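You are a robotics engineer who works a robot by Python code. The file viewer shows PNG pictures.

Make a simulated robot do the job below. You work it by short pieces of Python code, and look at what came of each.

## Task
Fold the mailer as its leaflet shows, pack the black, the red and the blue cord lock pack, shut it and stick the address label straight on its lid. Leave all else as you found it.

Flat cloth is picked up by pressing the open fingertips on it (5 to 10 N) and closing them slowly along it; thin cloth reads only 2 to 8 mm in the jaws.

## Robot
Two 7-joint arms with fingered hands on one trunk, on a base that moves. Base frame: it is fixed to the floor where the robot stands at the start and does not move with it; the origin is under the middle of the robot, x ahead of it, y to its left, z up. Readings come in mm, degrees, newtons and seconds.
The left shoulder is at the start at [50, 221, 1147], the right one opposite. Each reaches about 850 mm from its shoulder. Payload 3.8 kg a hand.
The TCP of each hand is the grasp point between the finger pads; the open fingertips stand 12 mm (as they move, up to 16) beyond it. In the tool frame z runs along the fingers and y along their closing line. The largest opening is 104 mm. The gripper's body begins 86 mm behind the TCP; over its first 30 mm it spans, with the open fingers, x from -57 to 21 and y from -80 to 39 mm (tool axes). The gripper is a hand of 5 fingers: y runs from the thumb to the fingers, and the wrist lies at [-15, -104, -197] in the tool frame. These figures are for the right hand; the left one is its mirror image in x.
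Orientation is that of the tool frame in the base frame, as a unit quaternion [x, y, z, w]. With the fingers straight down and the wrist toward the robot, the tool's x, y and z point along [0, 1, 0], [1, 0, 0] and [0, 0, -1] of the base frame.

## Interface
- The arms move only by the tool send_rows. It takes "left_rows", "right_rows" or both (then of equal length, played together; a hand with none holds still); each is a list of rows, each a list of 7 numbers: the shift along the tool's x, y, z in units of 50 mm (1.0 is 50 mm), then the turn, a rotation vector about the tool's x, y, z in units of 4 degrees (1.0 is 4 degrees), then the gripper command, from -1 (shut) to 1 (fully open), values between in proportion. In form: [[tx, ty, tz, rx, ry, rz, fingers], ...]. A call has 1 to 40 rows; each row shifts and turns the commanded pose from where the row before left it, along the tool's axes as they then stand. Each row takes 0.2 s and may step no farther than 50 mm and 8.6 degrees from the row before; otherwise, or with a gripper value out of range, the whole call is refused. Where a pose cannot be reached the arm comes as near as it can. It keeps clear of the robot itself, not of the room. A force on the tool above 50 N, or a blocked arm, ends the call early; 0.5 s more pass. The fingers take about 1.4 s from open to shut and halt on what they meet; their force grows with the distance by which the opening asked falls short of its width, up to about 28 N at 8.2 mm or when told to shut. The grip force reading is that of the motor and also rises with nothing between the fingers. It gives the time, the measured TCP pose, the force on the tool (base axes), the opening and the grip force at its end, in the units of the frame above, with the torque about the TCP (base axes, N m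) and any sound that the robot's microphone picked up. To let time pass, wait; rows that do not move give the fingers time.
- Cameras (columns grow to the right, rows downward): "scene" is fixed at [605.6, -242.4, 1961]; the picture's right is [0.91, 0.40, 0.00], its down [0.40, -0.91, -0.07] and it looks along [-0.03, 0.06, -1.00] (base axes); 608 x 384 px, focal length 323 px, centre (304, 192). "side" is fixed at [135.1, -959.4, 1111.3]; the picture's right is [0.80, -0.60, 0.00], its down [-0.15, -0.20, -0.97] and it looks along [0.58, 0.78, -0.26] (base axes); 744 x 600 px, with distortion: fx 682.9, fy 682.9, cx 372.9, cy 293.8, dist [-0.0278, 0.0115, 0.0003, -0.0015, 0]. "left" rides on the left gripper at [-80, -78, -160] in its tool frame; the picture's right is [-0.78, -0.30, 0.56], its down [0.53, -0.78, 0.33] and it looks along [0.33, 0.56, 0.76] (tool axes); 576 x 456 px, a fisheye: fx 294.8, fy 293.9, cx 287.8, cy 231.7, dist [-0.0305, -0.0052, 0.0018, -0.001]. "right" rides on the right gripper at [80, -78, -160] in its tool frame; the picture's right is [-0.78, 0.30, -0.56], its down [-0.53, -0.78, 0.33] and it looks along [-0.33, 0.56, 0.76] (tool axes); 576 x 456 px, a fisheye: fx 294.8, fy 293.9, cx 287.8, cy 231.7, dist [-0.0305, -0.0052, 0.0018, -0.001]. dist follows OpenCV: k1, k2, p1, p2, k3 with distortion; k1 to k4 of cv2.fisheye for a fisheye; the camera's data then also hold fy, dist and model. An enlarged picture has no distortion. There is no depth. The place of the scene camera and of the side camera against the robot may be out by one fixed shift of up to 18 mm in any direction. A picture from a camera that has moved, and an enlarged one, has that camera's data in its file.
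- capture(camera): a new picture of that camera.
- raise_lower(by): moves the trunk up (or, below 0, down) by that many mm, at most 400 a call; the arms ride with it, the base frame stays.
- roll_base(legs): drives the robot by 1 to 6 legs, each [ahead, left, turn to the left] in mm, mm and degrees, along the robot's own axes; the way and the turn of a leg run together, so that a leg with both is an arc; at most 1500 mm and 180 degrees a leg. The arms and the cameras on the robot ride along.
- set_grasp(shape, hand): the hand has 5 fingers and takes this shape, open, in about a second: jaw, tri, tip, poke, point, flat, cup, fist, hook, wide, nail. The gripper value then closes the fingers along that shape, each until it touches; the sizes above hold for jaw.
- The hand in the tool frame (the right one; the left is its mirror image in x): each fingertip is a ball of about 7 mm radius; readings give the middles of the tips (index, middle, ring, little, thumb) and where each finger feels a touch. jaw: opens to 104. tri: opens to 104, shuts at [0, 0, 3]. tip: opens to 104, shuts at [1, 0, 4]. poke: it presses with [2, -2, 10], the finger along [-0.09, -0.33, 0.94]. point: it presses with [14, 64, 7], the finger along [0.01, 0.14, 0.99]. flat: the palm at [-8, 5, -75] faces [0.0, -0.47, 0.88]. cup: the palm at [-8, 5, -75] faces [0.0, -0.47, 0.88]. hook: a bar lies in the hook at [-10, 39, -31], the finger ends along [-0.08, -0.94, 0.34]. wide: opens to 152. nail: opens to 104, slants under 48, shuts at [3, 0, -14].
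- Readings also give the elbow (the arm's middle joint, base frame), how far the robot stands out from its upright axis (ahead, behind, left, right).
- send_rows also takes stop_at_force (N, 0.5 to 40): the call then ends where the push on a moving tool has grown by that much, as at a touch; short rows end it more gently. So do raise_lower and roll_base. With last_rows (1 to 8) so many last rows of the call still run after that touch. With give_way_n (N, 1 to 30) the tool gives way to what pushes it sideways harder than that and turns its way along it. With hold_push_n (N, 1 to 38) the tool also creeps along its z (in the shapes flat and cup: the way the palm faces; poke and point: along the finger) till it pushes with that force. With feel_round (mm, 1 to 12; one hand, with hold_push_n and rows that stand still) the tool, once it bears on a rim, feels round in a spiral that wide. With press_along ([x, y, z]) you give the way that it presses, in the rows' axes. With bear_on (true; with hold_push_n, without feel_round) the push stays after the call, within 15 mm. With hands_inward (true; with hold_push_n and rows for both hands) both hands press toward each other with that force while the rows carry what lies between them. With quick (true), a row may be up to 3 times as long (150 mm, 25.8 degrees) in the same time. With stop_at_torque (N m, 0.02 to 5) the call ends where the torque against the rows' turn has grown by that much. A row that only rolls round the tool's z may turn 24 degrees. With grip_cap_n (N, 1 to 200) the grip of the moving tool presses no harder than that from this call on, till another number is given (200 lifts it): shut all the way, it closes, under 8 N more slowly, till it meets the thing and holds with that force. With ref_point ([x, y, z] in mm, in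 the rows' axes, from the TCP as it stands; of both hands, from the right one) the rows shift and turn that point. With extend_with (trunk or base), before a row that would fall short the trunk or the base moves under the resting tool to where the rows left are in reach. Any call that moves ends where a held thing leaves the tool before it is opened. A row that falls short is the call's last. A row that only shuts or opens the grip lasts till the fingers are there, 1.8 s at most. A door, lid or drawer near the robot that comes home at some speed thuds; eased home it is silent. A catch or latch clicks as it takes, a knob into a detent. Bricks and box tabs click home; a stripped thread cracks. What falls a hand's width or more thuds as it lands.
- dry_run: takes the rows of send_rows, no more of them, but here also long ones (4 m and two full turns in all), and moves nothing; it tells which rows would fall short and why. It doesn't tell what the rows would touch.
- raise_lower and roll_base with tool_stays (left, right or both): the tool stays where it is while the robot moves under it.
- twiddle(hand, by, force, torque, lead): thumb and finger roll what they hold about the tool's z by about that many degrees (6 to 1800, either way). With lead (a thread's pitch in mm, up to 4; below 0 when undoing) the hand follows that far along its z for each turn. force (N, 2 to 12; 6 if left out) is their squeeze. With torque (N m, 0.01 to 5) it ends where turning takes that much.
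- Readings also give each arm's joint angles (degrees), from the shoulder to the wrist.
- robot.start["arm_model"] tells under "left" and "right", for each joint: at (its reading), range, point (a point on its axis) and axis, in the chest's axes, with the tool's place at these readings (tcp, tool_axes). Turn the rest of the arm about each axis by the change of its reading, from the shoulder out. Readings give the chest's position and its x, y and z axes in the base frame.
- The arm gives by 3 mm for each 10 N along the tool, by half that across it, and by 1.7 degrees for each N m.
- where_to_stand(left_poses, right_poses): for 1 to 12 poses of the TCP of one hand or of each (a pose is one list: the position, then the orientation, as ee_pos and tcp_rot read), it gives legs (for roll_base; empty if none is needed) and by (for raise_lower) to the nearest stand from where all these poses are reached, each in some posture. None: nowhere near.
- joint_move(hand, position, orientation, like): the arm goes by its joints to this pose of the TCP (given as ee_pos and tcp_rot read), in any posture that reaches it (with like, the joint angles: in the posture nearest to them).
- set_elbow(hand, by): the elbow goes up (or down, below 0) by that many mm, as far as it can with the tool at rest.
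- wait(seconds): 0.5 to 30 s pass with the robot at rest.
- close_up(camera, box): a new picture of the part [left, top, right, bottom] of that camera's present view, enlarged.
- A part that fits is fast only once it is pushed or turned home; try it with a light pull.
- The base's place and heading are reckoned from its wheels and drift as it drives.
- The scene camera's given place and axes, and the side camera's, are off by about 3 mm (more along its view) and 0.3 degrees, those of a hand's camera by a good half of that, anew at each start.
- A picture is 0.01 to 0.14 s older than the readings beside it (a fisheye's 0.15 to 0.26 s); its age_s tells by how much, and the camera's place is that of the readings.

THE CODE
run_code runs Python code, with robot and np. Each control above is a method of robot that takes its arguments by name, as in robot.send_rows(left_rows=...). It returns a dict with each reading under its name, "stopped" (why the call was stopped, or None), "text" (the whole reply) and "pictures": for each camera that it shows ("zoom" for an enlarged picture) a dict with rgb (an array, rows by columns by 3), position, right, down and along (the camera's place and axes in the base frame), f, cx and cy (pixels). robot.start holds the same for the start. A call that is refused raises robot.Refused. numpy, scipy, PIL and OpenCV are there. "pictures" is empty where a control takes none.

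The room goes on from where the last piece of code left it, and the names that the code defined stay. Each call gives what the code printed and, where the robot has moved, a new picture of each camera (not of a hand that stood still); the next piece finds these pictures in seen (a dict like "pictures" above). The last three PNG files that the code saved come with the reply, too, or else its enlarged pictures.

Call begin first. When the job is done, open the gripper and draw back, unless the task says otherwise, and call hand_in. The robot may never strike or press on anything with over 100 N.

Request:
begin()

```text
The code runs in /workdir/runs/start0.
t: 0.0
left_ee_pos: [551.5, 280.3, 993.3]
left_tcp_rot: [0.707, 0.707, 0.0, 0.0]
left_contact_force: [-0.3, -0.4, -0.5]
left_torque: [-0.03, -0.03, 0.0]
left_grip_width: 103.7
left_gripper_force: 0.1
left_shape: jaw
left_fingertips: [[-5.9, 58.2, 3.8], [10.0, 58.2, 3.8], [27.7, 60.0, 0.3], [43.3, 56.9, -18.2], [-0.1, -59.5, 1.9]]
left_joint angles: [44.9, 34.0, -8.6, 109.8, 34.3, -101.5, 18.2]
left_elbow: [220.4, 379.4, 968.8]
right_ee_pos: [323.9, -474.8, 929.0]
right_tcp_rot: [0.707, 0.707, 0.0, 0.0]
right_contact_force: [0.2, -0.1, -0.5]
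right_torque: [0.0, -0.01, -0.02]
right_grip_width: 103.5
right_gripper_force: 0.2
right_shape: jaw
right_fingertips: [[7.0, 58.3, 3.6], [-10.8, 59.1, 4.0], [-28.5, 59.1, 0.1], [-43.6, 56.8, -19.2], [-0.2, -59.4, 1.6]]
right_joint angles: [-23.0, 36.6, 59.1, 129.9, 65.6, -88.5, -8.4]
right_elbow: [-47.4, -414.7, 950.9]
trunk travel left (down, up): [-225.0, 231.0]
robot x, y, heading: [-1.9, 0.2, -0.1]
stands out: [628.0, 316.0, 454.0, 538.0]
chest position: [11.2, 0.0, 1151.5]
chest axes: [[0.99, 0.0, -0.141], [0.0, 1.0, 0.0], [0.141, 0.0, 0.99]]
at 0 s; pictures: scene, right, left, side
```

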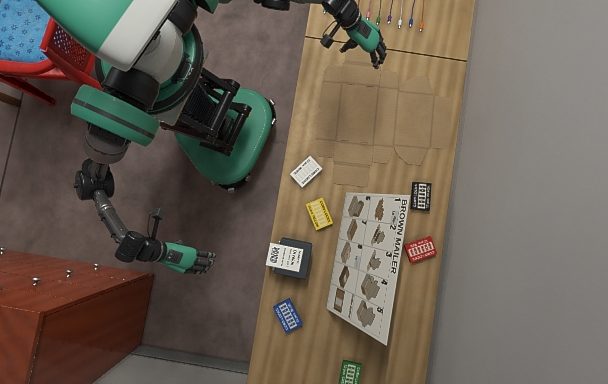

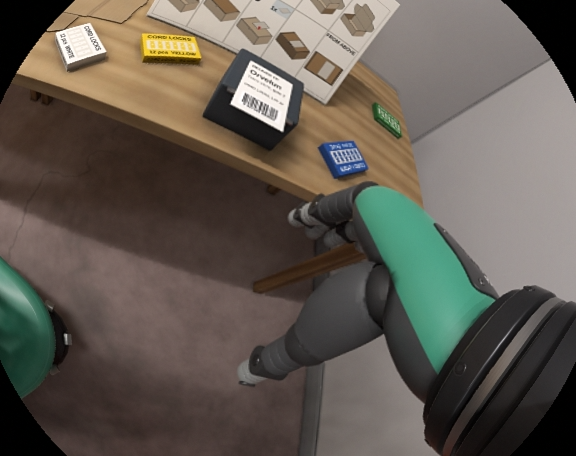

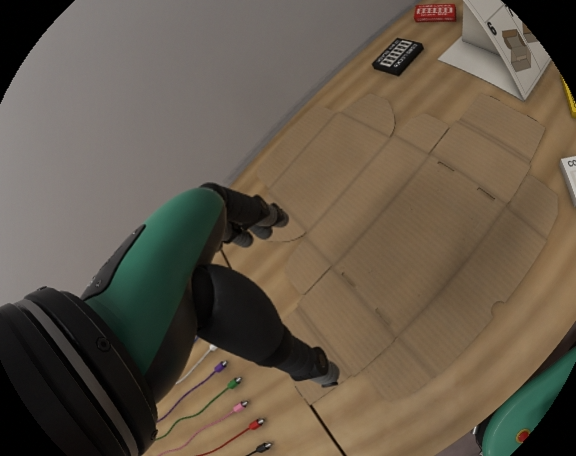

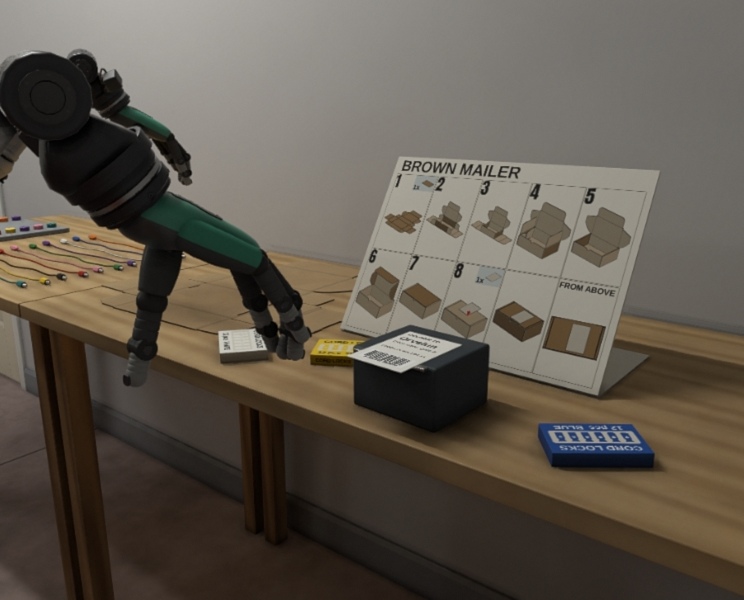

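```python
from PIL import Image
import cv2, os
def save(name, rgb, scale=1):
    im=Image.fromarray(np.asarray(rgb).astype(np.uint8))
    if scale!=1: im=im.resize((int(im.width*scale),int(im.height*scale)),Image.LANCZOS)
    im.save(name)
r=robot.close_up(camera="side", box=[340,150,665,400]); print(r['text'])
p=r['pictures']['zoom']; print({k:(v if k!='rgb' else v.shape) for k,v in p.items()})
save('a.png',p['rgb'])
r=robot.close_up(camera="side", box=[375,170,505,270]); save('b.png',r['pictures']['zoom']['rgb'])
r=robot.close_up(camera="side", box=[500,175,650,285]); save('c.png',r['pictures']['zoom']['rgb'])
print(robot.start.keys()); print(robot.start['arm_model'])
print({k:{a:(b if a!='rgb' else b.shape) for a,b in v.items()} for k,v in robot.start['pictures'].items()})
```

```text
2.27 times; it has an f, cx and cy of its own
{'position': array([ 135.1, -959.4, 1111.3]), 'right': array([ 0.8025, -0.5966,  0.    ]), 'down': array([-0.1522, -0.2047, -0.9669]), 'along': array([ 0.5769,  0.776 , -0.2551]), 'f': 1551.8, 'cx': 74.7, 'cy': 344.6, 'age_s': 0.103, 'rgb': (603, 744, 3)}
dict_keys(['stopped', 'text', 't', 'left_ee_pos', 'left_tcp_rot', 'left_contact_force', 'left_torque', 'left_grip_width', 'left_gripper_force', 'left_shape', 'left_fingertips', 'left_joint angles', 'left_elbow', 'right_ee_pos', 'right_tcp_rot', 'right_contact_force', 'right_torque', 'right_grip_width', 'right_gripper_force', 'right_shape', 'right_fingertips', 'right_joint angles', 'right_elbow', 'trunk travel left (down, up)', 'robot x, y, heading', 'stands out', 'chest position', 'chest axes', 'pictures', 'arm_model'])
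{'left': {'at': [44.93, 33.96, -8.62, 109.84, 34.28, -101.54, 18.24], 'range': [[-66.0, 170.0], [-23.0, 147.0], [-147.0, 147.0], [2.0, 144.0], [-164.0, 164.0], [-115.0, 115.0], [-172.0, 172.0]], 'point': [[39.8, 152.1, 0.2], [39.8, 221.1, 0.2], [91.1, 270.1, -51.2], [233.3, 380.6, -152.3], [311.3, 362.7, -78.2], [426.2, 294.3, 100.3], [465.2, 294.3, 61.5]], 'axis': [[0.0, -1.0, 0.0], [0.7078, 0.0, 0.7064], [-0.5859, -0.5586, 0.5871], [0.284, -0.8201, -0.4968], [-0.5151, 0.3065, -0.8004], [-0.2208, -0.9498, -0.2216], [-0.7084, 0.0, 0.7058]], 'slides': [False, False, False, False, False, False, False], 'tcp': [557.4, 279.3, -80.2], 'tool_axes': [[-0.0001, 1.0, -0.0001], [0.99, 0.0001, 0.141], [0.141, -0.0001, -0.99]]}, 'right': {'at': [-22.99, 36.63, 59.11, 129.9, 65.6, -88.47, -8.38], 'range': [[-66.0, 170.0], [-23.0, 147.0], [-147.0, 147.0], [2.0, 144.0], [-164.0, 164.0], [-115.0, 115.0], [-172.0, 172.0]], 'point': [[39.8, -152.0, 0.2], [39.8, -221.1, 0.2], [12.3, -273.3, -64.5], [-31.8, -415.7, -207.5], [49.1, -457.6, -147.6], [209.0, -490.0, 4.5], [247.9, -490.1, -34.3]], 'axis': [[0.0, -1.0, 0.0], [-0.9206, 0.0, 0.3905], [-0.3133, -0.5967, -0.7388], [-0.6704, -0.412, 0.6171], [0.717, -0.1456, 0.6817], [-0.103, -0.9893, -0.103], [0.7083, -0.0003, -0.7059]], 'slides': [False, False, False, False, False, False, False], 'tcp': [340.2, -475.1, -176.1], 'tool_axes': [[0.0002, 1.0, -0.0002], [0.99, -0.0001, 0.1408], [0.1408, -0.0003, -0.99]]}}
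{'scene': {'position': array([ 605.6, -242.4, 1961. ]), 'right': array([0.9144, 0.4048, 0.    ]), 'down': array([ 0.4039, -0.9122, -0.0695]), 'along': array([-0.0281,  0.0636, -0.9976]), 'f': 323.3, 'cx': 304.0, 'cy': 192.0, 'age_s': 0.102, 'rgb': (384, 608, 3)}, 'right': {'position': array([ 245.9, -396.4, 1091.5]), 'right': array([ 0.2963, -0.7748,  0.5583]), 'down': array([-0.7765, -0.5359, -0.3315]), 'along': array([ 0.5561, -0.3353, -0.7604]), 'f': 294.8, 'cx': 287.8, 'cy': 231.7, 'fy': 293.9, 'dist': array([-0.0305, -0.0052,  0.0018, -0.001 ]), 'model': 'fisheye', 'age_s': 0.19, 'rgb': (456, 576, 3)}, 'left': {'position': array([ 473.3,  199.6, 1153.1]), 'right': array([-0.2967, -0.7765, -0.5558]), 'down': array([-0.7781,  0.534 , -0.3308]), 'along': array([ 0.5537,  0.3343, -0.7626]), 'f': 294.8, 'cx': 287.8, 'cy': 231.7, 'fy': 293.9, 'dist': array([-0.0305, -0.0052,  0.0018, -0.001 ]), 'model': 'fisheye', 'age_s': 0.234, 'rgb': (456, 576, 3)}, 'side': {'position': array([ 135.1, -959.4, 1111.3]), 'right': array([ 0.8025, -0.5966,  0.    ]), 'down': array([-0.1522, -0.2047, -0.9669]), 'along': array([ 0.5769,  0.776 , -0.2551]), 'f': 682.9, 'cx': 372.9, 'cy': 293.8, 'fy': 682.9, 'dist': array([-0.0278,  0.0115,  0.0003, -0.0015,  0.    ]), 'model': 'radial', 'age_s': 0.103, 'rgb': (600, 744, 3)}}
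at 0 s; pictures: a.png, b.png, c.png
```

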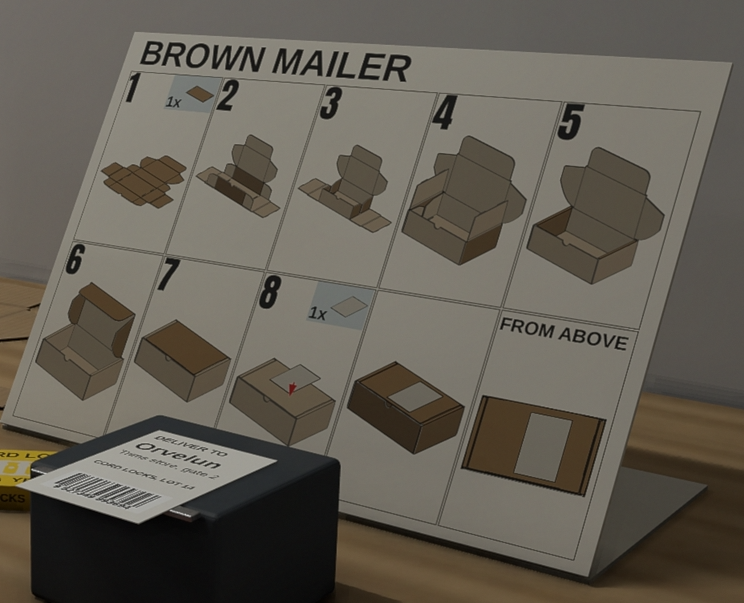

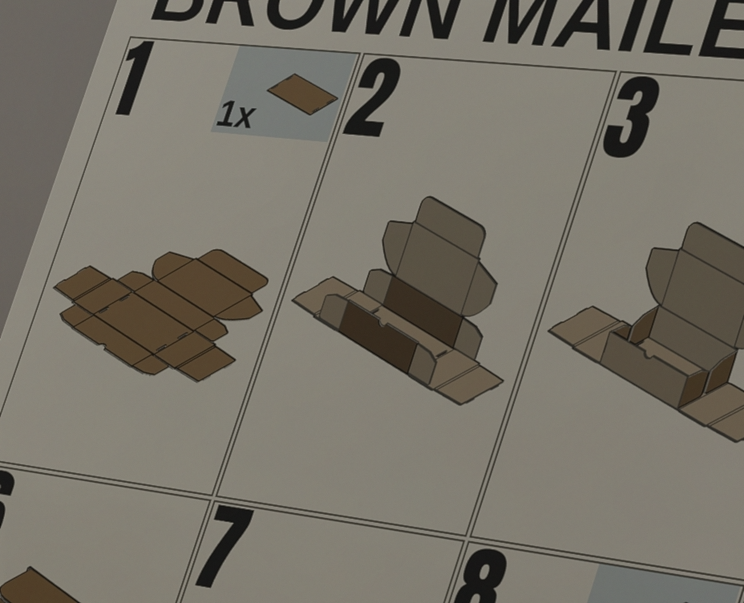

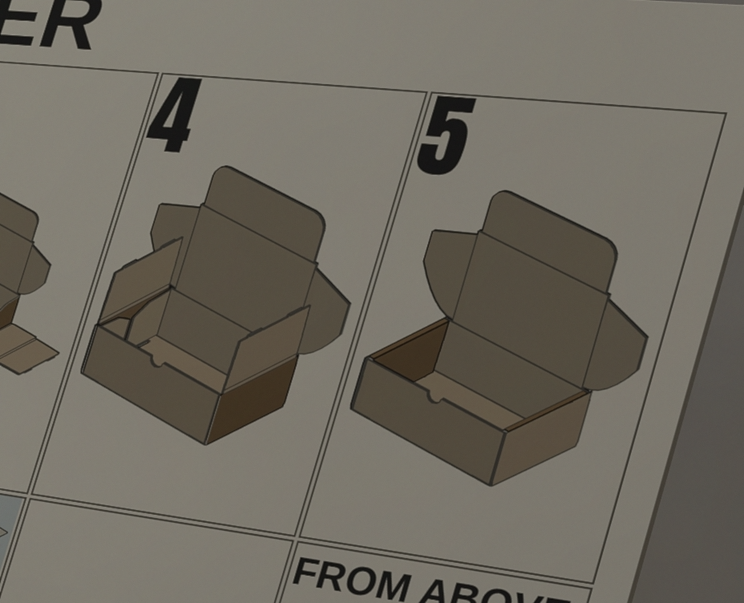

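```python
r=robot.close_up(camera="side", box=[350,250,480,350]); save('a.png',r['pictures']['zoom']['rgb'])
r=robot.close_up(camera="side", box=[480,270,620,380]); save('b.png',r['pictures']['zoom']['rgb'])
r=robot.close_up(camera="side", box=[440,180,570,280]); save('c.png',r['pictures']['zoom']['rgb'])
```

```text
at 0 s; pictures: a.png, b.png, c.png
```

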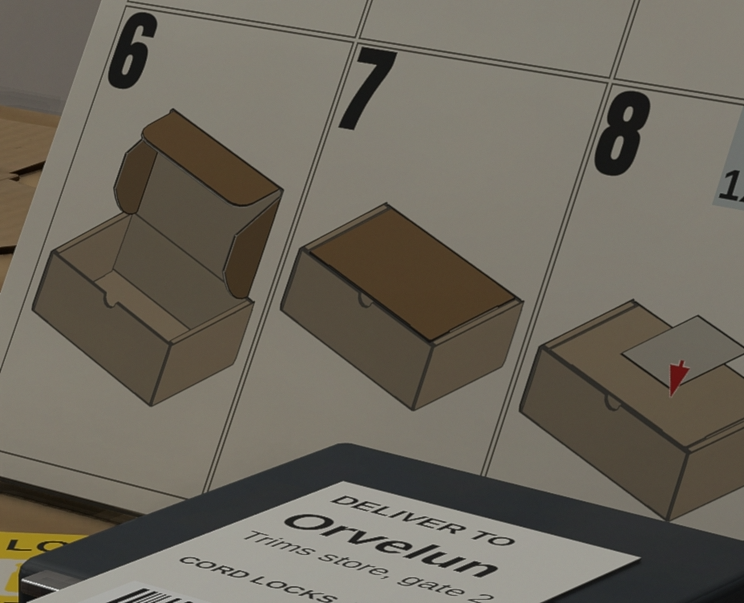

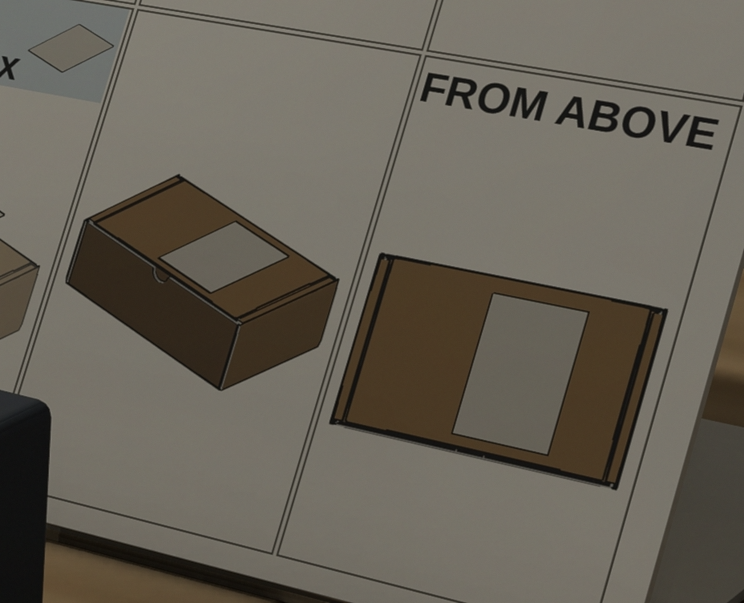

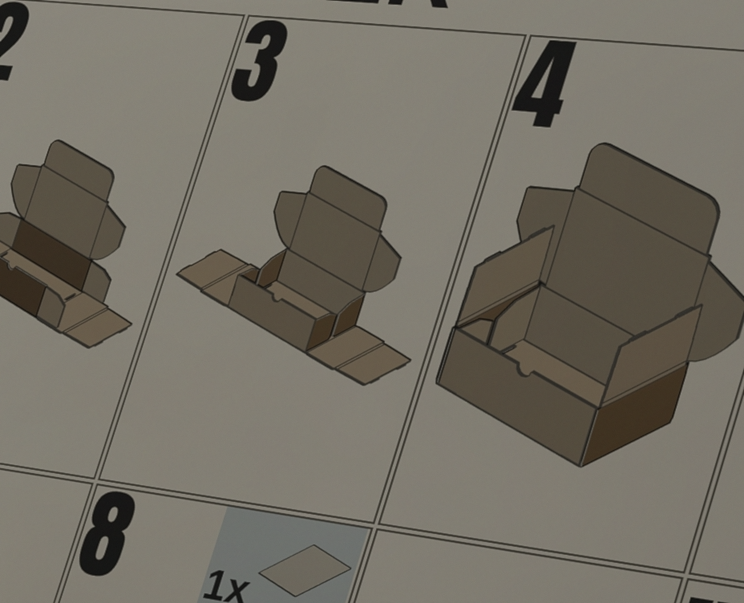

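```python
r=robot.close_up(camera="scene", box=[285,40,485,200]); zs=r['pictures']['zoom']; save('a.png',zs['rgb'],2); print({k:(v if k!='rgb' else v.shape) for k,v in zs.items()})
r=robot.close_up(camera="left", box=[240,70,576,420]); zl=r['pictures']['zoom']; save('b.png',zl['rgb'],2); print({k:(v if k!='rgb' else v.shape) for k,v in zl.items()})
r=robot.close_up(camera="scene", box=[230,140,490,384]); zs2=r['pictures']['zoom']; save('c.png',zs2['rgb'],2); print({k:(v if k!='rgb' else v.shape) for k,v in zs2.items()})
```

```text
{'position': array([ 605.6, -242.4, 1961. ]), 'right': array([0.9144, 0.4048, 0.    ]), 'down': array([ 0.4039, -0.9122, -0.0695]), 'along': array([-0.0281,  0.0636, -0.9976]), 'f': 776.0, 'cx': 109.6, 'cy': 364.8, 'age_s': 0.102, 'rgb': (384, 608, 3)}
{'position': array([ 473.3,  199.6, 1153.1]), 'right': array([-0.2967, -0.7765, -0.5558]), 'down': array([-0.7781,  0.534 , -0.3308]), 'along': array([ 0.5537,  0.3343, -0.7626]), 'f': 134.3, 'cx': 287.8, 'cy': 287.8, 'age_s': 0.234, 'rgb': (576, 576, 3)}
{'position': array([ 605.6, -242.4, 1961. ]), 'right': array([0.9144, 0.4048, 0.    ]), 'down': array([ 0.4039, -0.9122, -0.0695]), 'along': array([-0.0281,  0.0636, -0.9976]), 'f': 508.9, 'cx': 215.9, 'cy': 81.8, 'age_s': 0.102, 'rgb': (384, 608, 3)}
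at 0 s; pictures: a.png, b.png, c.png
```

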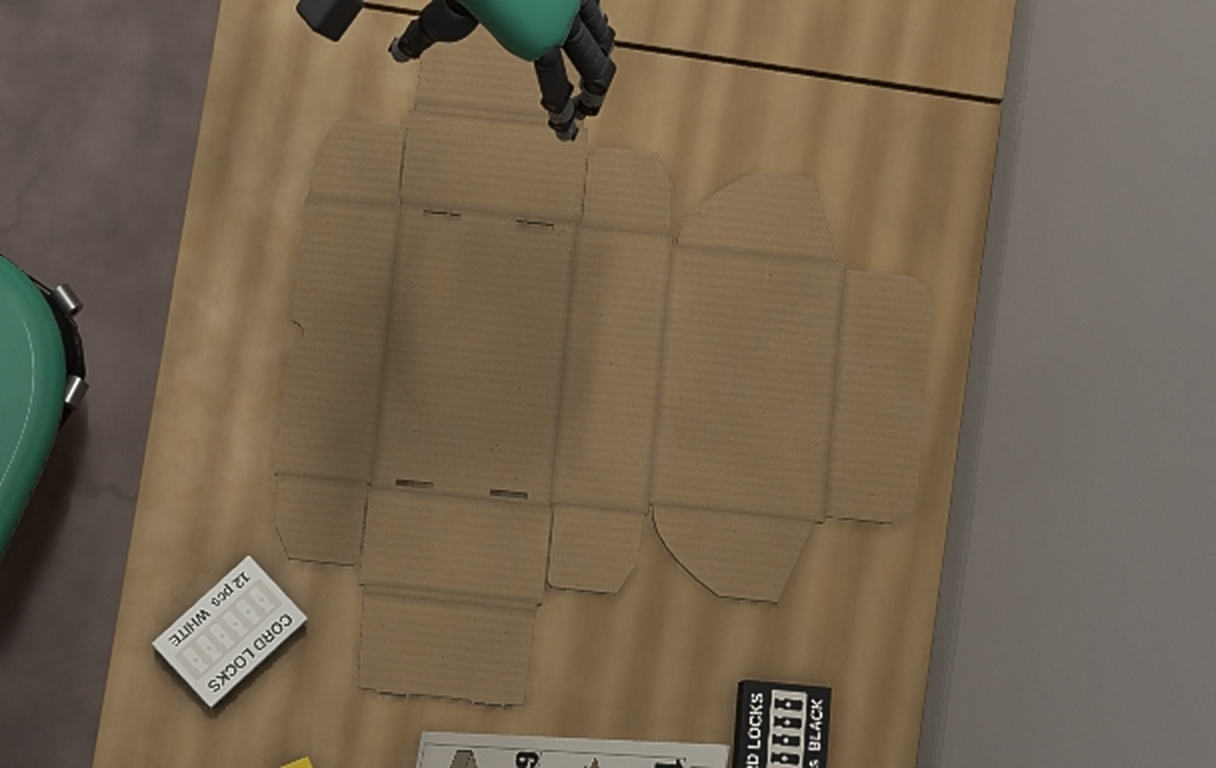

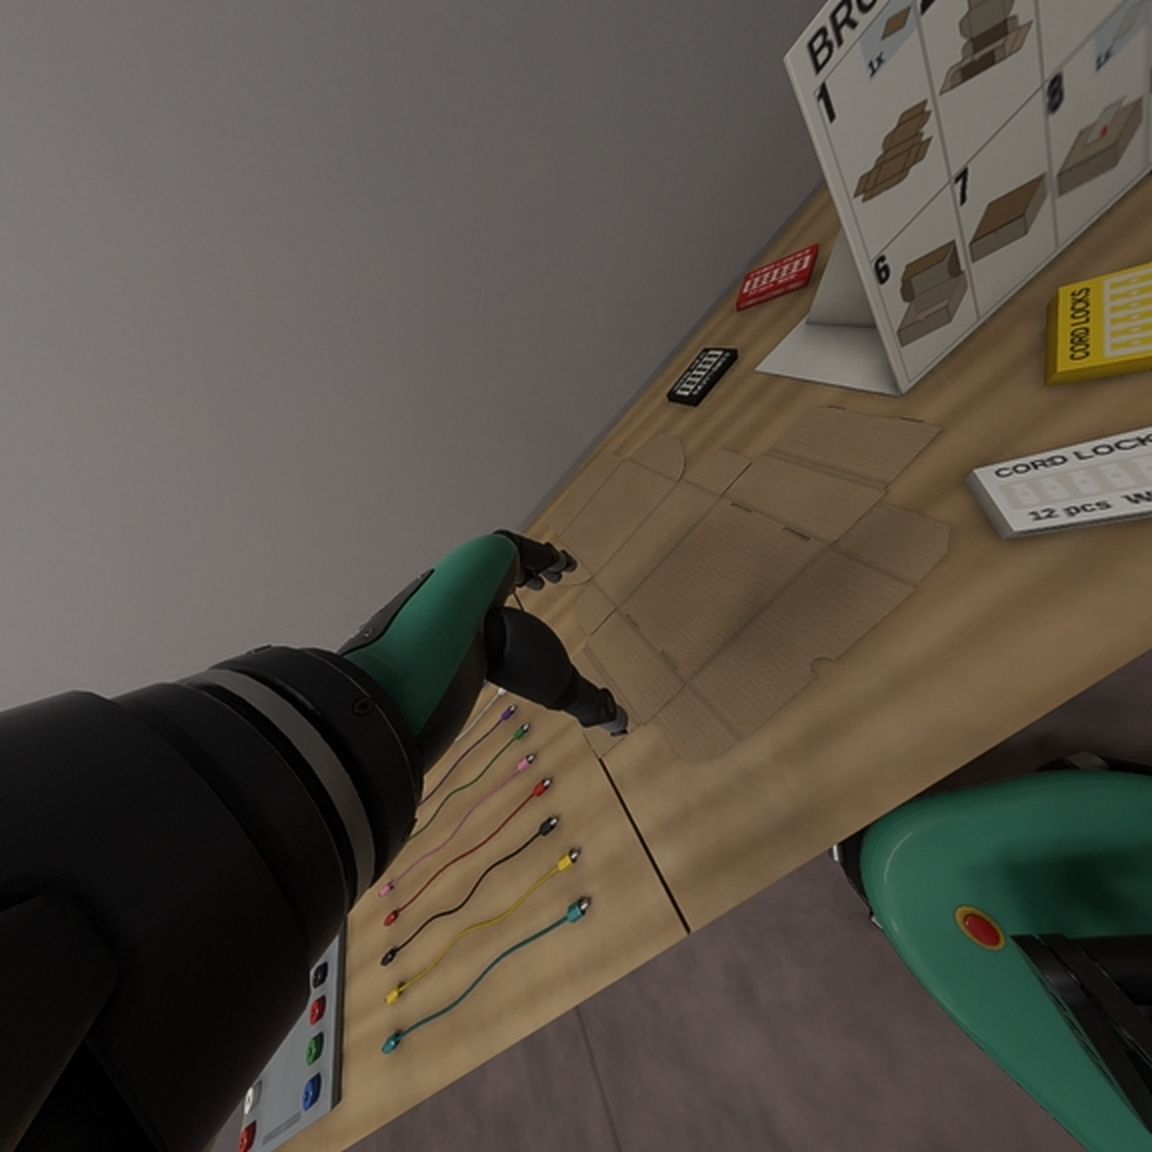

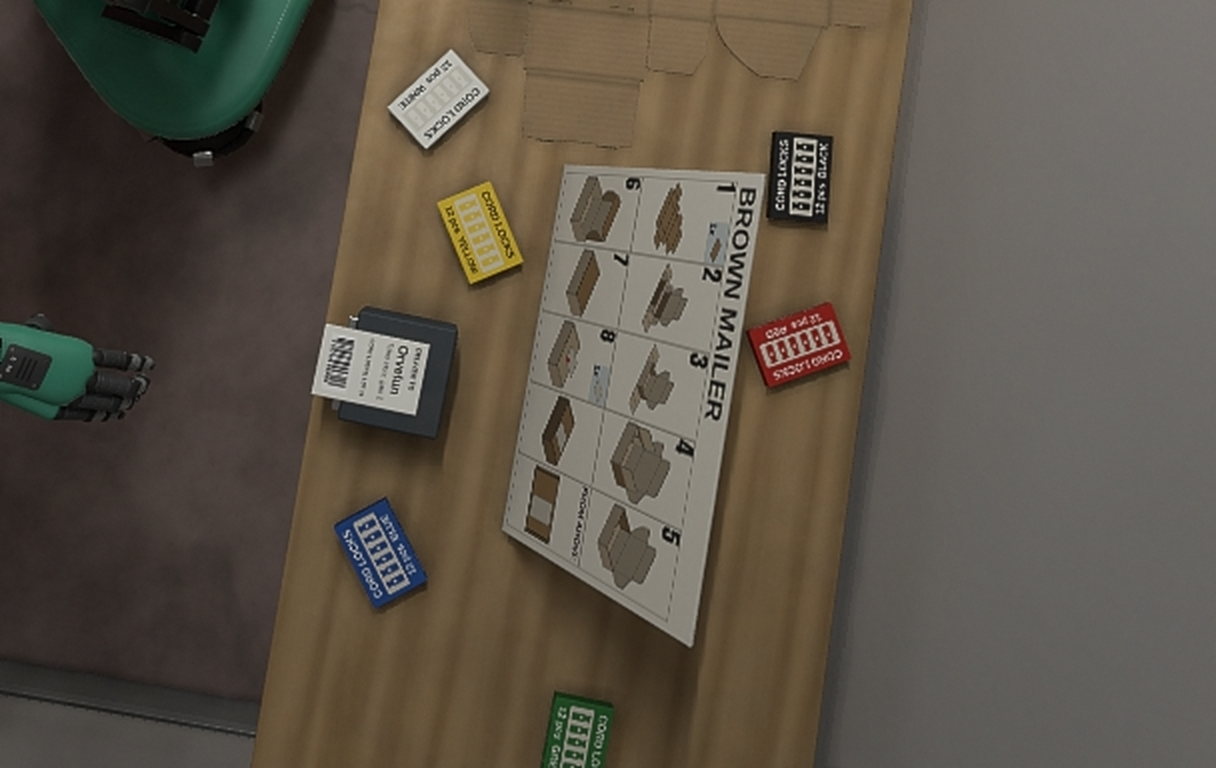

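```python
from scipy.spatial.transform import Rotation as Rot
np.set_printoptions(precision=2, suppress=True, linewidth=160)
def ray(p,u,v):
    f=p['f']; fy=p.get('fy',f)
    if p.get('model')=='fisheye':
        K=np.array([[f,0,p['cx']],[0,fy,p['cy']],[0,0,1]])
        x,y=cv2.fisheye.undistortPoints(np.array([[[u,v]]],float),K,np.array(p['dist'],float))[0,0]
    elif p.get('model')=='radial':
        K=np.array([[f,0,p['cx']],[0,fy,p['cy']],[0,0,1]])
        x,y=cv2.undistortPoints(np.array([[[u,v]]],float),K,np.array(p['dist'],float))[0,0]
    else:
        x,y=(u-p['cx'])/f,(v-p['cy'])/fy
    d=np.array(p['along'])+x*np.array(p['right'])+y*np.array(p['down'])
    return np.array(p['position'],float), d/np.linalg.norm(d)
def onz(p,u,v,z):
    o,d=ray(p,u,v); return o+d*(z-o[2])/d[2]
def proj(p,P):
    P=np.atleast_2d(np.array(P,float))-np.array(p['position'])
    c=np.stack([P@np.array(p['right']),P@np.array(p['down']),P@np.array(p['along'])],-1)
    f=p['f']; fy=p.get('fy',f)
    if p.get('model')=='fisheye':
        r=np.hypot(c[:,0],c[:,1])+1e-9; th=np.arctan2(r,c[:,2]); k=p['dist']
        td=th*(1+k[0]*th**2+k[1]*th**4+k[2]*th**6+k[3]*th**8)
        x,y=c[:,0]/r*td,c[:,1]/r*td
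    else:
        x,y=c[:,0]/c[:,2],c[:,1]/c[:,2]
        if p.get('model')=='radial':
            k1,k2,p1,p2,k3=p['dist']; r2=x*x+y*y; s=1+k1*r2+k2*r2**2+k3*r2**3
            x,y=x*s+2*p1*x*y+p2*(r2+2*x*x), y*s+p1*(r2+2*y*y)+2*p2*x*y
    return np.stack([f*x+p['cx'],fy*y+p['cy']],-1)
def tri(*obs):
    A=np.zeros((3,3)); b=np.zeros(3); rs=[]
    for p,u,v in obs:
        o,d=ray(p,u,v); M=np.eye(3)-np.outer(d,d); A+=M; b+=M@o; rs.append((o,M))
    X=np.linalg.solve(A,b)
    return X,[round(float(np.linalg.norm(M@(X-o))),1) for o,M in rs]
S0=robot.start['pictures']
prs=[((414,483),(796,533)),((508,494),(741,507)),((441,213),(670,659)),((535,223),(632,619)),((298,329),(822,665)),((360,688),(941,427))]
for a,b in prs:
    print(tri((zs,a[0]/2,a[1]/2),(zl,b[0]/2,b[1]/2)))
```

```text
(array([627.21,  70.7 , 755.93]), [6.9, 6.9])
(array([700.37,  93.06, 754.49]), [5.2, 5.2])
(array([561.93, 296.3 , 717.6 ]), [4.6, 4.6])
(array([638.3 , 316.07, 732.91]), [0.5, 0.5])
(array([490.14, 145.66, 764.58]), [10.8, 10.8])
(array([651.09, -95.55, 762.05]), [8.2, 8.2])
at 0 s; pictures: none, as the robot has not moved
```

```python
def ortho(p,z,xr,yr,s=2.0,F=None,grid=50):
    # picture: up = +x, right = -y (of frame F: 4x4 or None)
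    xs=np.arange(xr[1],xr[0],-1/s); ys=np.arange(yr[1],yr[0],-1/s)
    Y,X=np.meshgrid(ys,xs)
    P=np.stack([X.ravel(),Y.ravel(),np.full(X.size,z)],-1)
    if F is not None: P=P@F[:3,:3].T+F[:3,3]
    uv=proj(p,P).reshape(X.shape+(2,)).astype(np.float32)
    im=cv2.remap(np.ascontiguousarray(p['rgb']),uv[...,0],uv[...,1],cv2.INTER_CUBIC)
    im=np.ascontiguousarray(im)
    if grid:
        for x in np.arange(np.ceil(xr[0]/grid)*grid,xr[1],grid):
            r=int(round((xr[1]-x)*s)); cv2.line(im,(0,r),(12,r),(0,255,255),1); cv2.putText(im,str(int(x)),(14,r+4),0,0.4,(0,255,255),1)
            for y in np.arange(np.ceil(yr[0]/grid)*grid,yr[1],grid):
                c=int(round((yr[1]-y)*s)); cv2.circle(im,(c,r),1,(0,255,255),-1)
        for y in np.arange(np.ceil(yr[0]/grid)*grid,yr[1],grid):
            c=int(round((yr[1]-y)*s)); cv2.line(im,(c,0),(c,12),(0,255,255),1); cv2.putText(im,str(int(y)),(c-12,24),0,0.4,(0,255,255),1)
    return im
save('a.png',ortho(S0['scene'],750,(-300,1300),(-1000,600),s=0.7,grid=100))
save('b.png',ortho(zs,750,(400,1050),(-150,500),s=1.8,grid=50))
save('c.png',ortho(S0['left'],750,(400,1050),(-150,500),s=1.8,grid=50))
```

```text
at 0 s; pictures: a.png, b.png, c.png
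```

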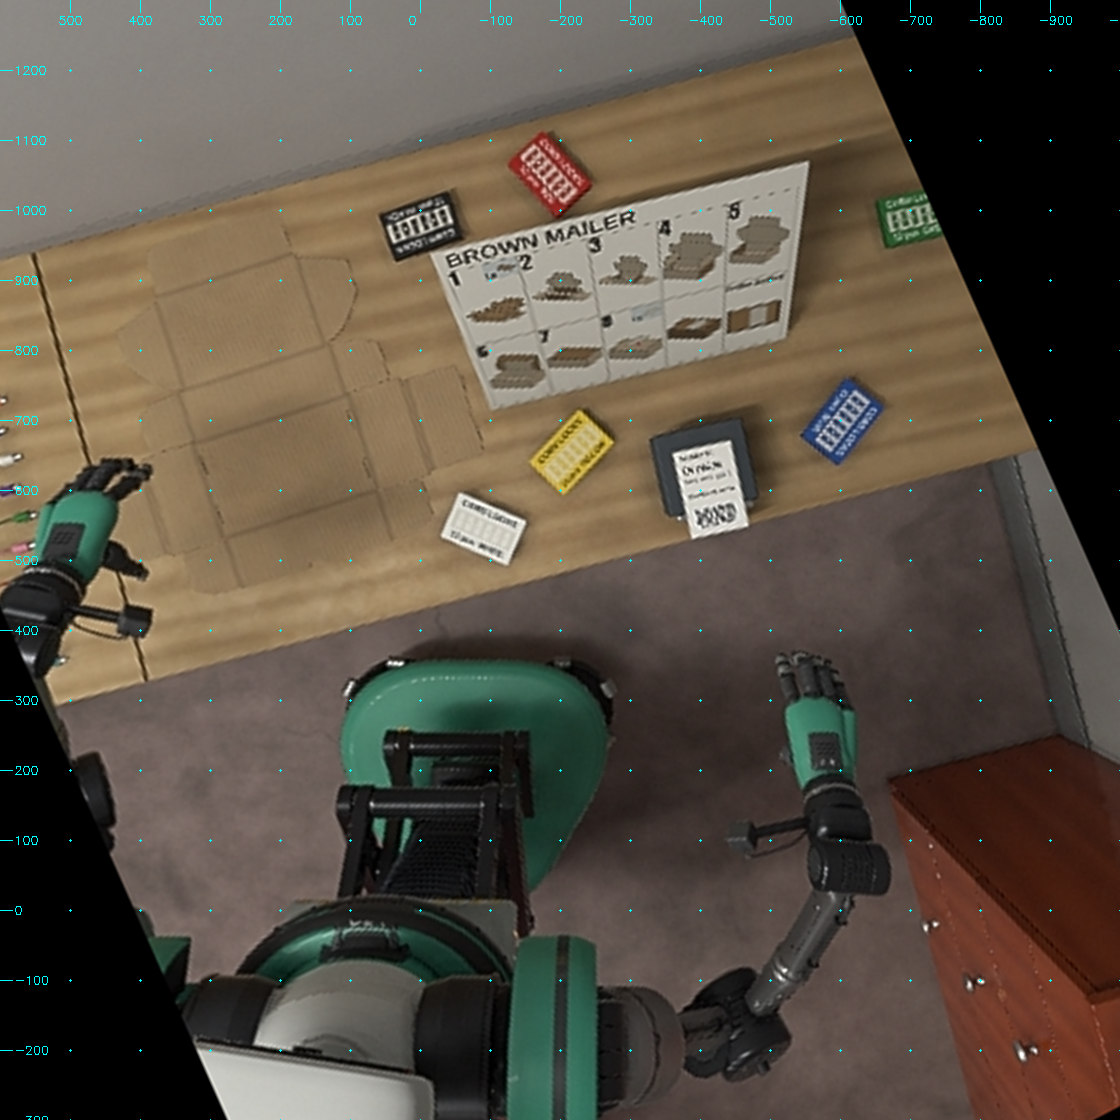

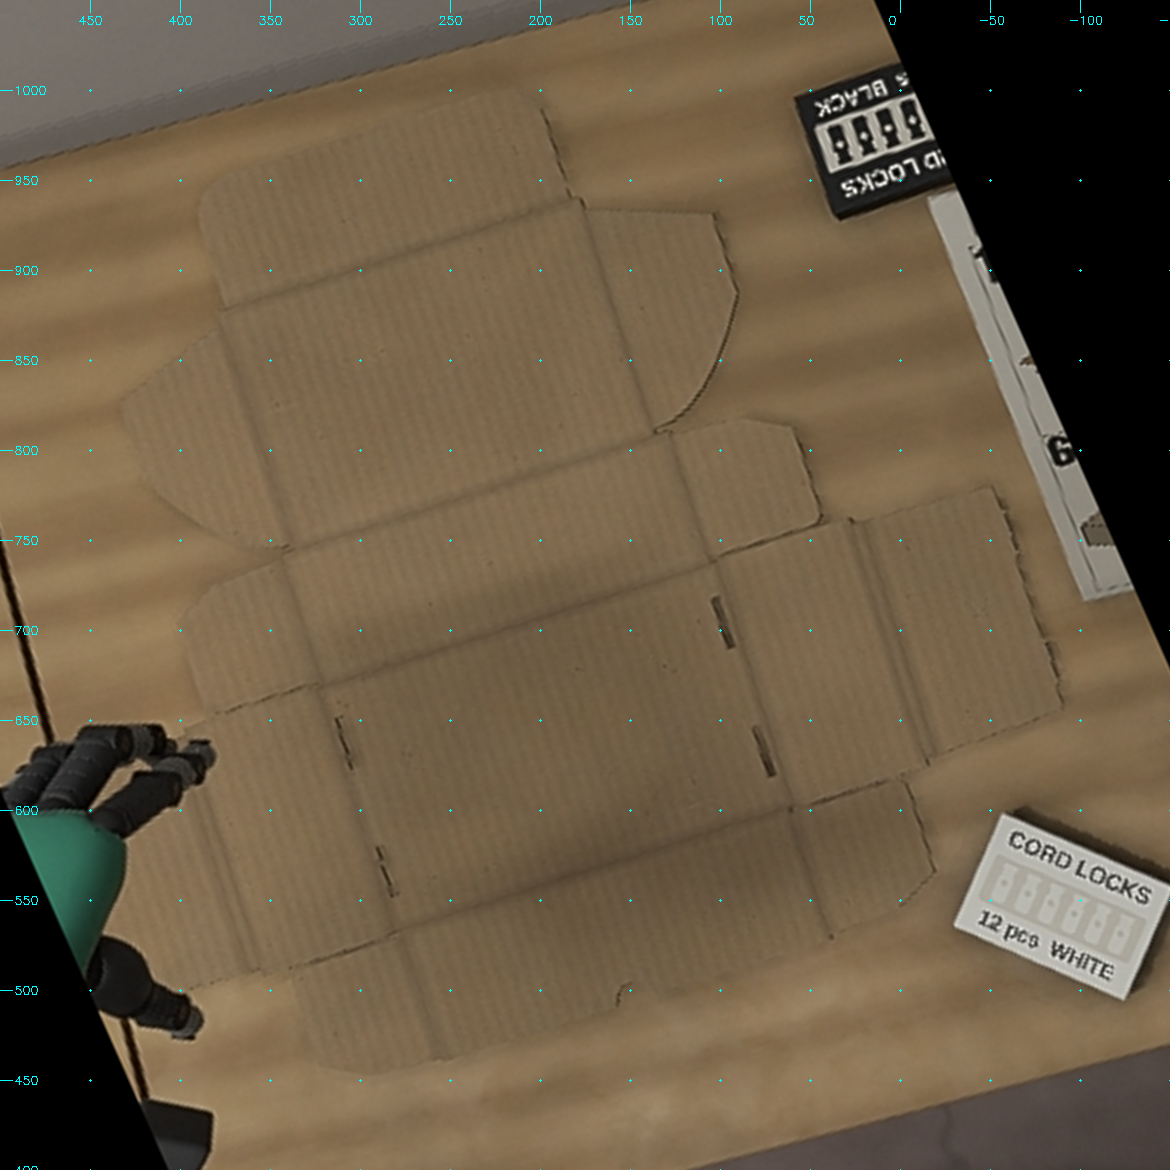

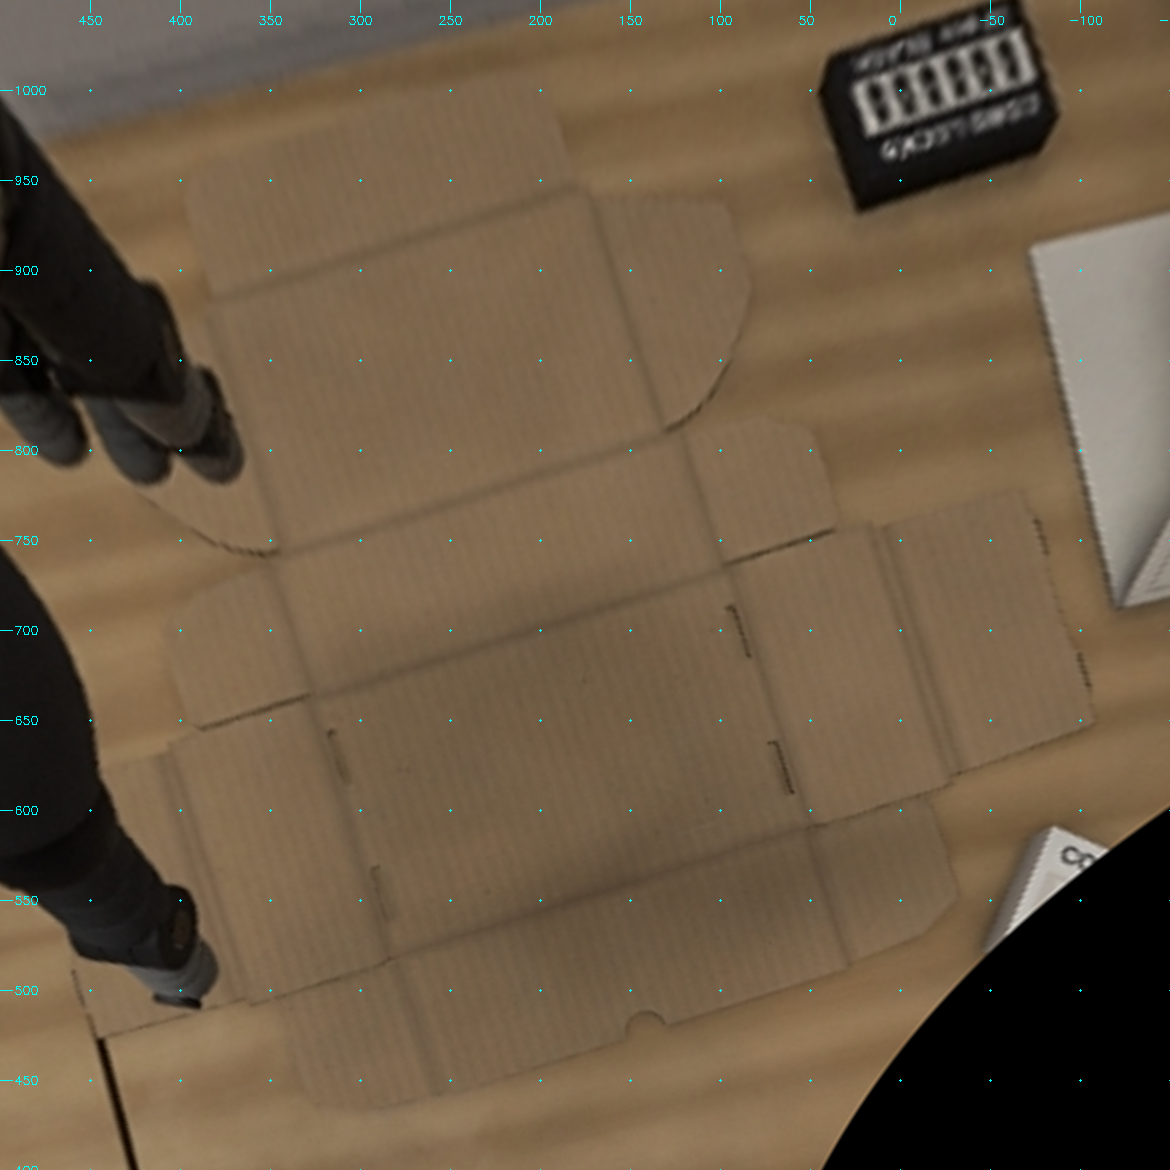

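```python
r=robot.close_up(camera="side", box=[80,240,210,340]); save('a.png',r['pictures']['zoom']['rgb'],1.5)
r=robot.close_up(camera="side", box=[250,240,380,350]); save('b.png',r['pictures']['zoom']['rgb'],1.5)
r=robot.close_up(camera="left", box=[440,80,560,200]); save('c.png',r['pictures']['zoom']['rgb'],1.5)
import inspect
print([m for m in dir(robot) if not m.startswith('_')])
```

```text
['Refused', 'start']
at 0 s; pictures: a.png, b.png, c.png
```

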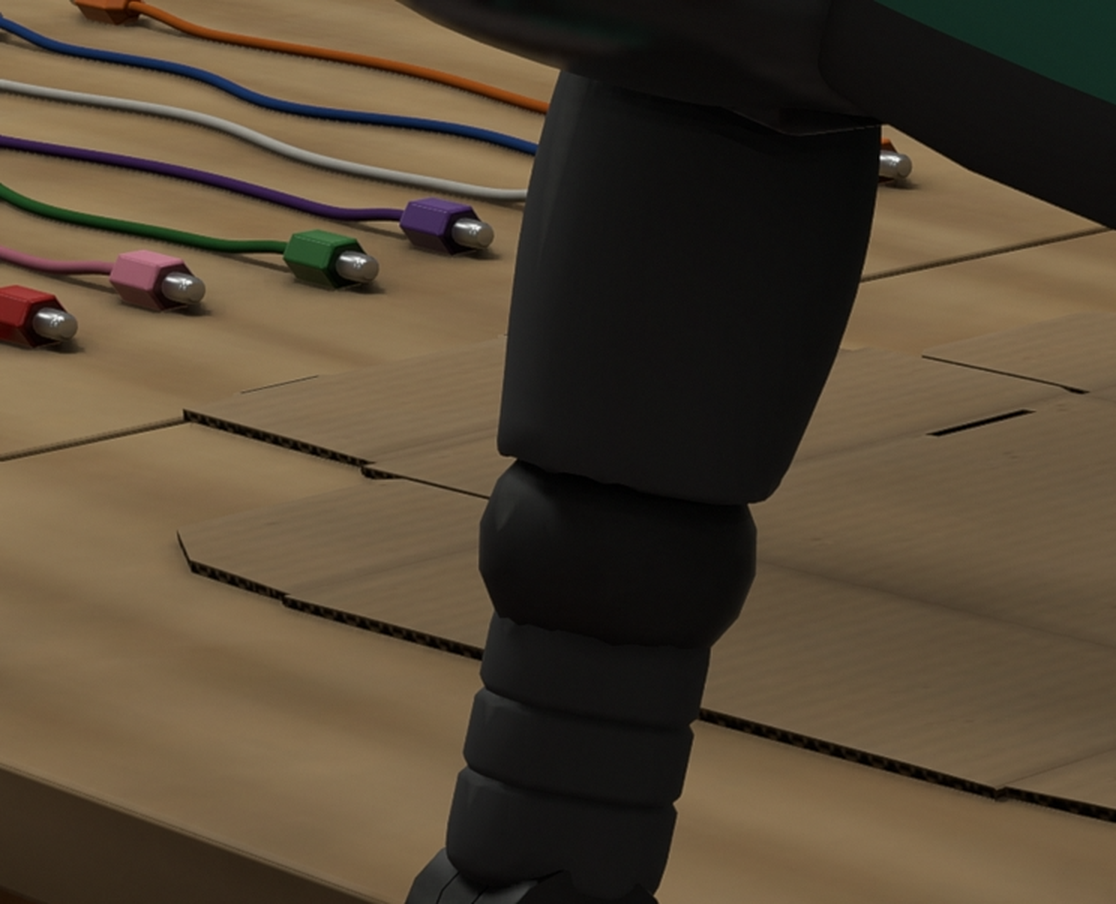

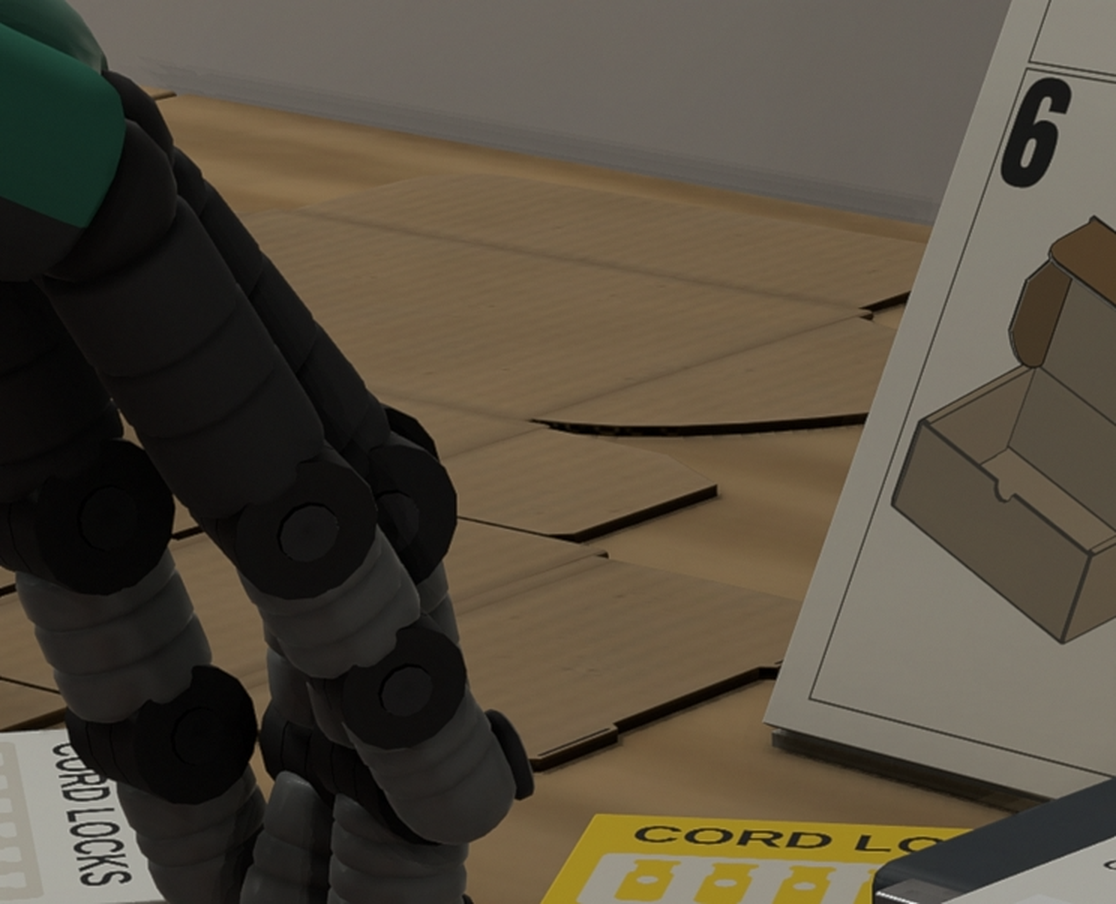

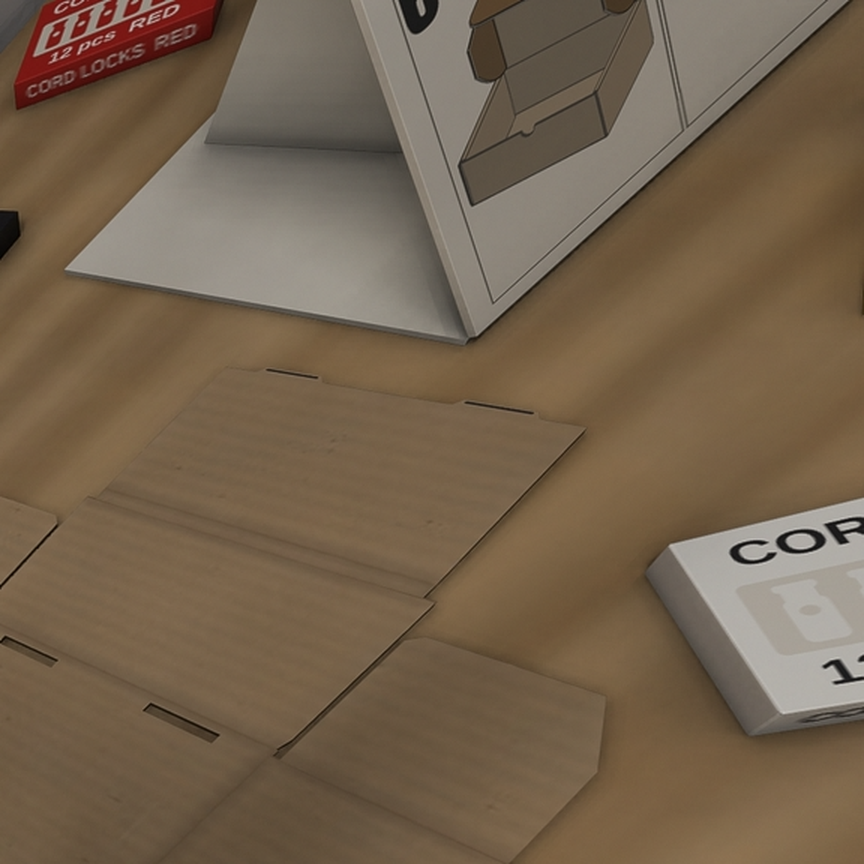

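```python
ST=dict(robot.start)
GR={'left':1.0,'right':1.0}
def upd(r):
    global ST
    for k,v in r.items():
        if k not in('pictures',): ST[k]=v
    return r
def pose(h):
    return np.array(ST[h+'_ee_pos'],float), Rot.from_quat(ST[h+'_tcp_rot']).as_matrix()
r=upd(robot.set_grasp(shape='nail',hand='right')); print(r['text'])
r=robot.close_up(camera="side", box=[60,190,360,420]); save('a.png',r['pictures']['zoom']['rgb'],1.5)
for g in (0.0,-0.2,-0.4,-0.6,-0.8,-1):
    r=upd(robot.send_rows(right_rows=[[0,0,0,0,0,0,g]]*2)); print(g,r['right_grip_width'],r['right_fingertips'])
    if g==-0.4:
        r=robot.close_up(camera="side", box=[120,230,330,430]); save('b.png',r['pictures']['zoom']['rgb'],1.5)
r=robot.close_up(camera="side", box=[120,230,330,430]); save('c.png',r['pictures']['zoom']['rgb'],1.5)
GR['right']=-1
```

```text
t: 0.9
left_ee_pos: [551.5, 280.3, 993.4]
left_tcp_rot: [0.707, 0.707, 0.0, 0.0]
left_contact_force: [-0.8, 0.4, -0.1]
left_torque: [0.04, 0.02, -0.01]
left_grip_width: 103.7
left_gripper_force: 0.2
left_shape: jaw
left_fingertips: [[-5.9, 58.2, 3.8], [10.0, 58.2, 3.8], [27.7, 60.0, 0.3], [43.3, 56.9, -18.2], [-0.1, -59.5, 1.9]]
left_joint angles: [44.9, 34.0, -8.6, 109.8, 34.3, -101.5, 18.2]
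left_elbow: [220.4, 379.4, 968.8]
right_ee_pos: [323.8, -474.8, 929.0]
right_tcp_rot: [0.707, 0.707, 0.0, 0.0]
right_contact_force: [-0.2, 0.0, -0.6]
right_torque: [-0.02, 0.02, 0.0]
right_grip_width: 103.3
right_gripper_force: 0.0
right_shape: nail
right_fingertips: [[0.9, 58.4, 3.5], [-8.4, -3.2, -43.1], [-25.6, -8.0, -50.1], [-35.8, -9.4, -54.6], [-0.2, -59.4, 1.6]]
right_joint angles: [-23.0, 36.6, 59.1, 129.9, 65.6, -88.5, -8.4]
right_elbow: [-47.4, -414.7, 950.9]
trunk travel left (down, up): [-225.0, 231.0]
robot x, y, heading: [-1.9, 0.2, -0.1]
stands out: [628.0, 316.0, 454.0, 538.0]
chest position: [11.2, 0.0, 1151.5]
chest axes: [[0.99, 0.0, -0.141], [0.0, 1.0, 0.0], [0.141, 0.0, 0.99]]
0.0 51.3 [[0.0, 33.0, -10.5], [-8.5, -4.9, -47.3], [-25.5, -6.7, -55.8], [-36.8, -7.8, -62.1], [-0.1, -32.7, -11.5]]
-0.2 41.7 [[2.3, 27.6, -13.7], [-8.5, -4.9, -47.3], [-25.5, -6.7, -55.8], [-35.2, -7.8, -61.2], [1.0, -28.5, -15.2]]
-0.4 31.4 [[1.9, 22.9, -14.1], [-8.5, -4.9, -47.3], [-25.5, -6.7, -55.8], [-36.6, -8.4, -61.5], [0.6, -23.0, -15.3]]
-0.6 20.5 [[2.3, 18.2, -14.0], [-8.5, -4.9, -47.3], [-25.5, -6.7, -55.8], [-36.1, -8.2, -62.1], [1.9, -18.3, -14.6]]
-0.8 9.1 [[3.3, 13.1, -13.4], [-8.5, -4.9, -47.3], [-25.5, -6.7, -55.8], [-36.1, -8.2, -62.1], [2.4, -13.0, -14.8]]
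-1 0.1 [[3.6, 3.8, -13.7], [-9.0, -3.8, -50.0], [-24.7, -7.8, -58.2], [-36.1, -7.8, -64.1], [0.6, -5.8, -14.6]]
at 9 s; pictures: scene, right, side, a.png, b.png, c.png
```

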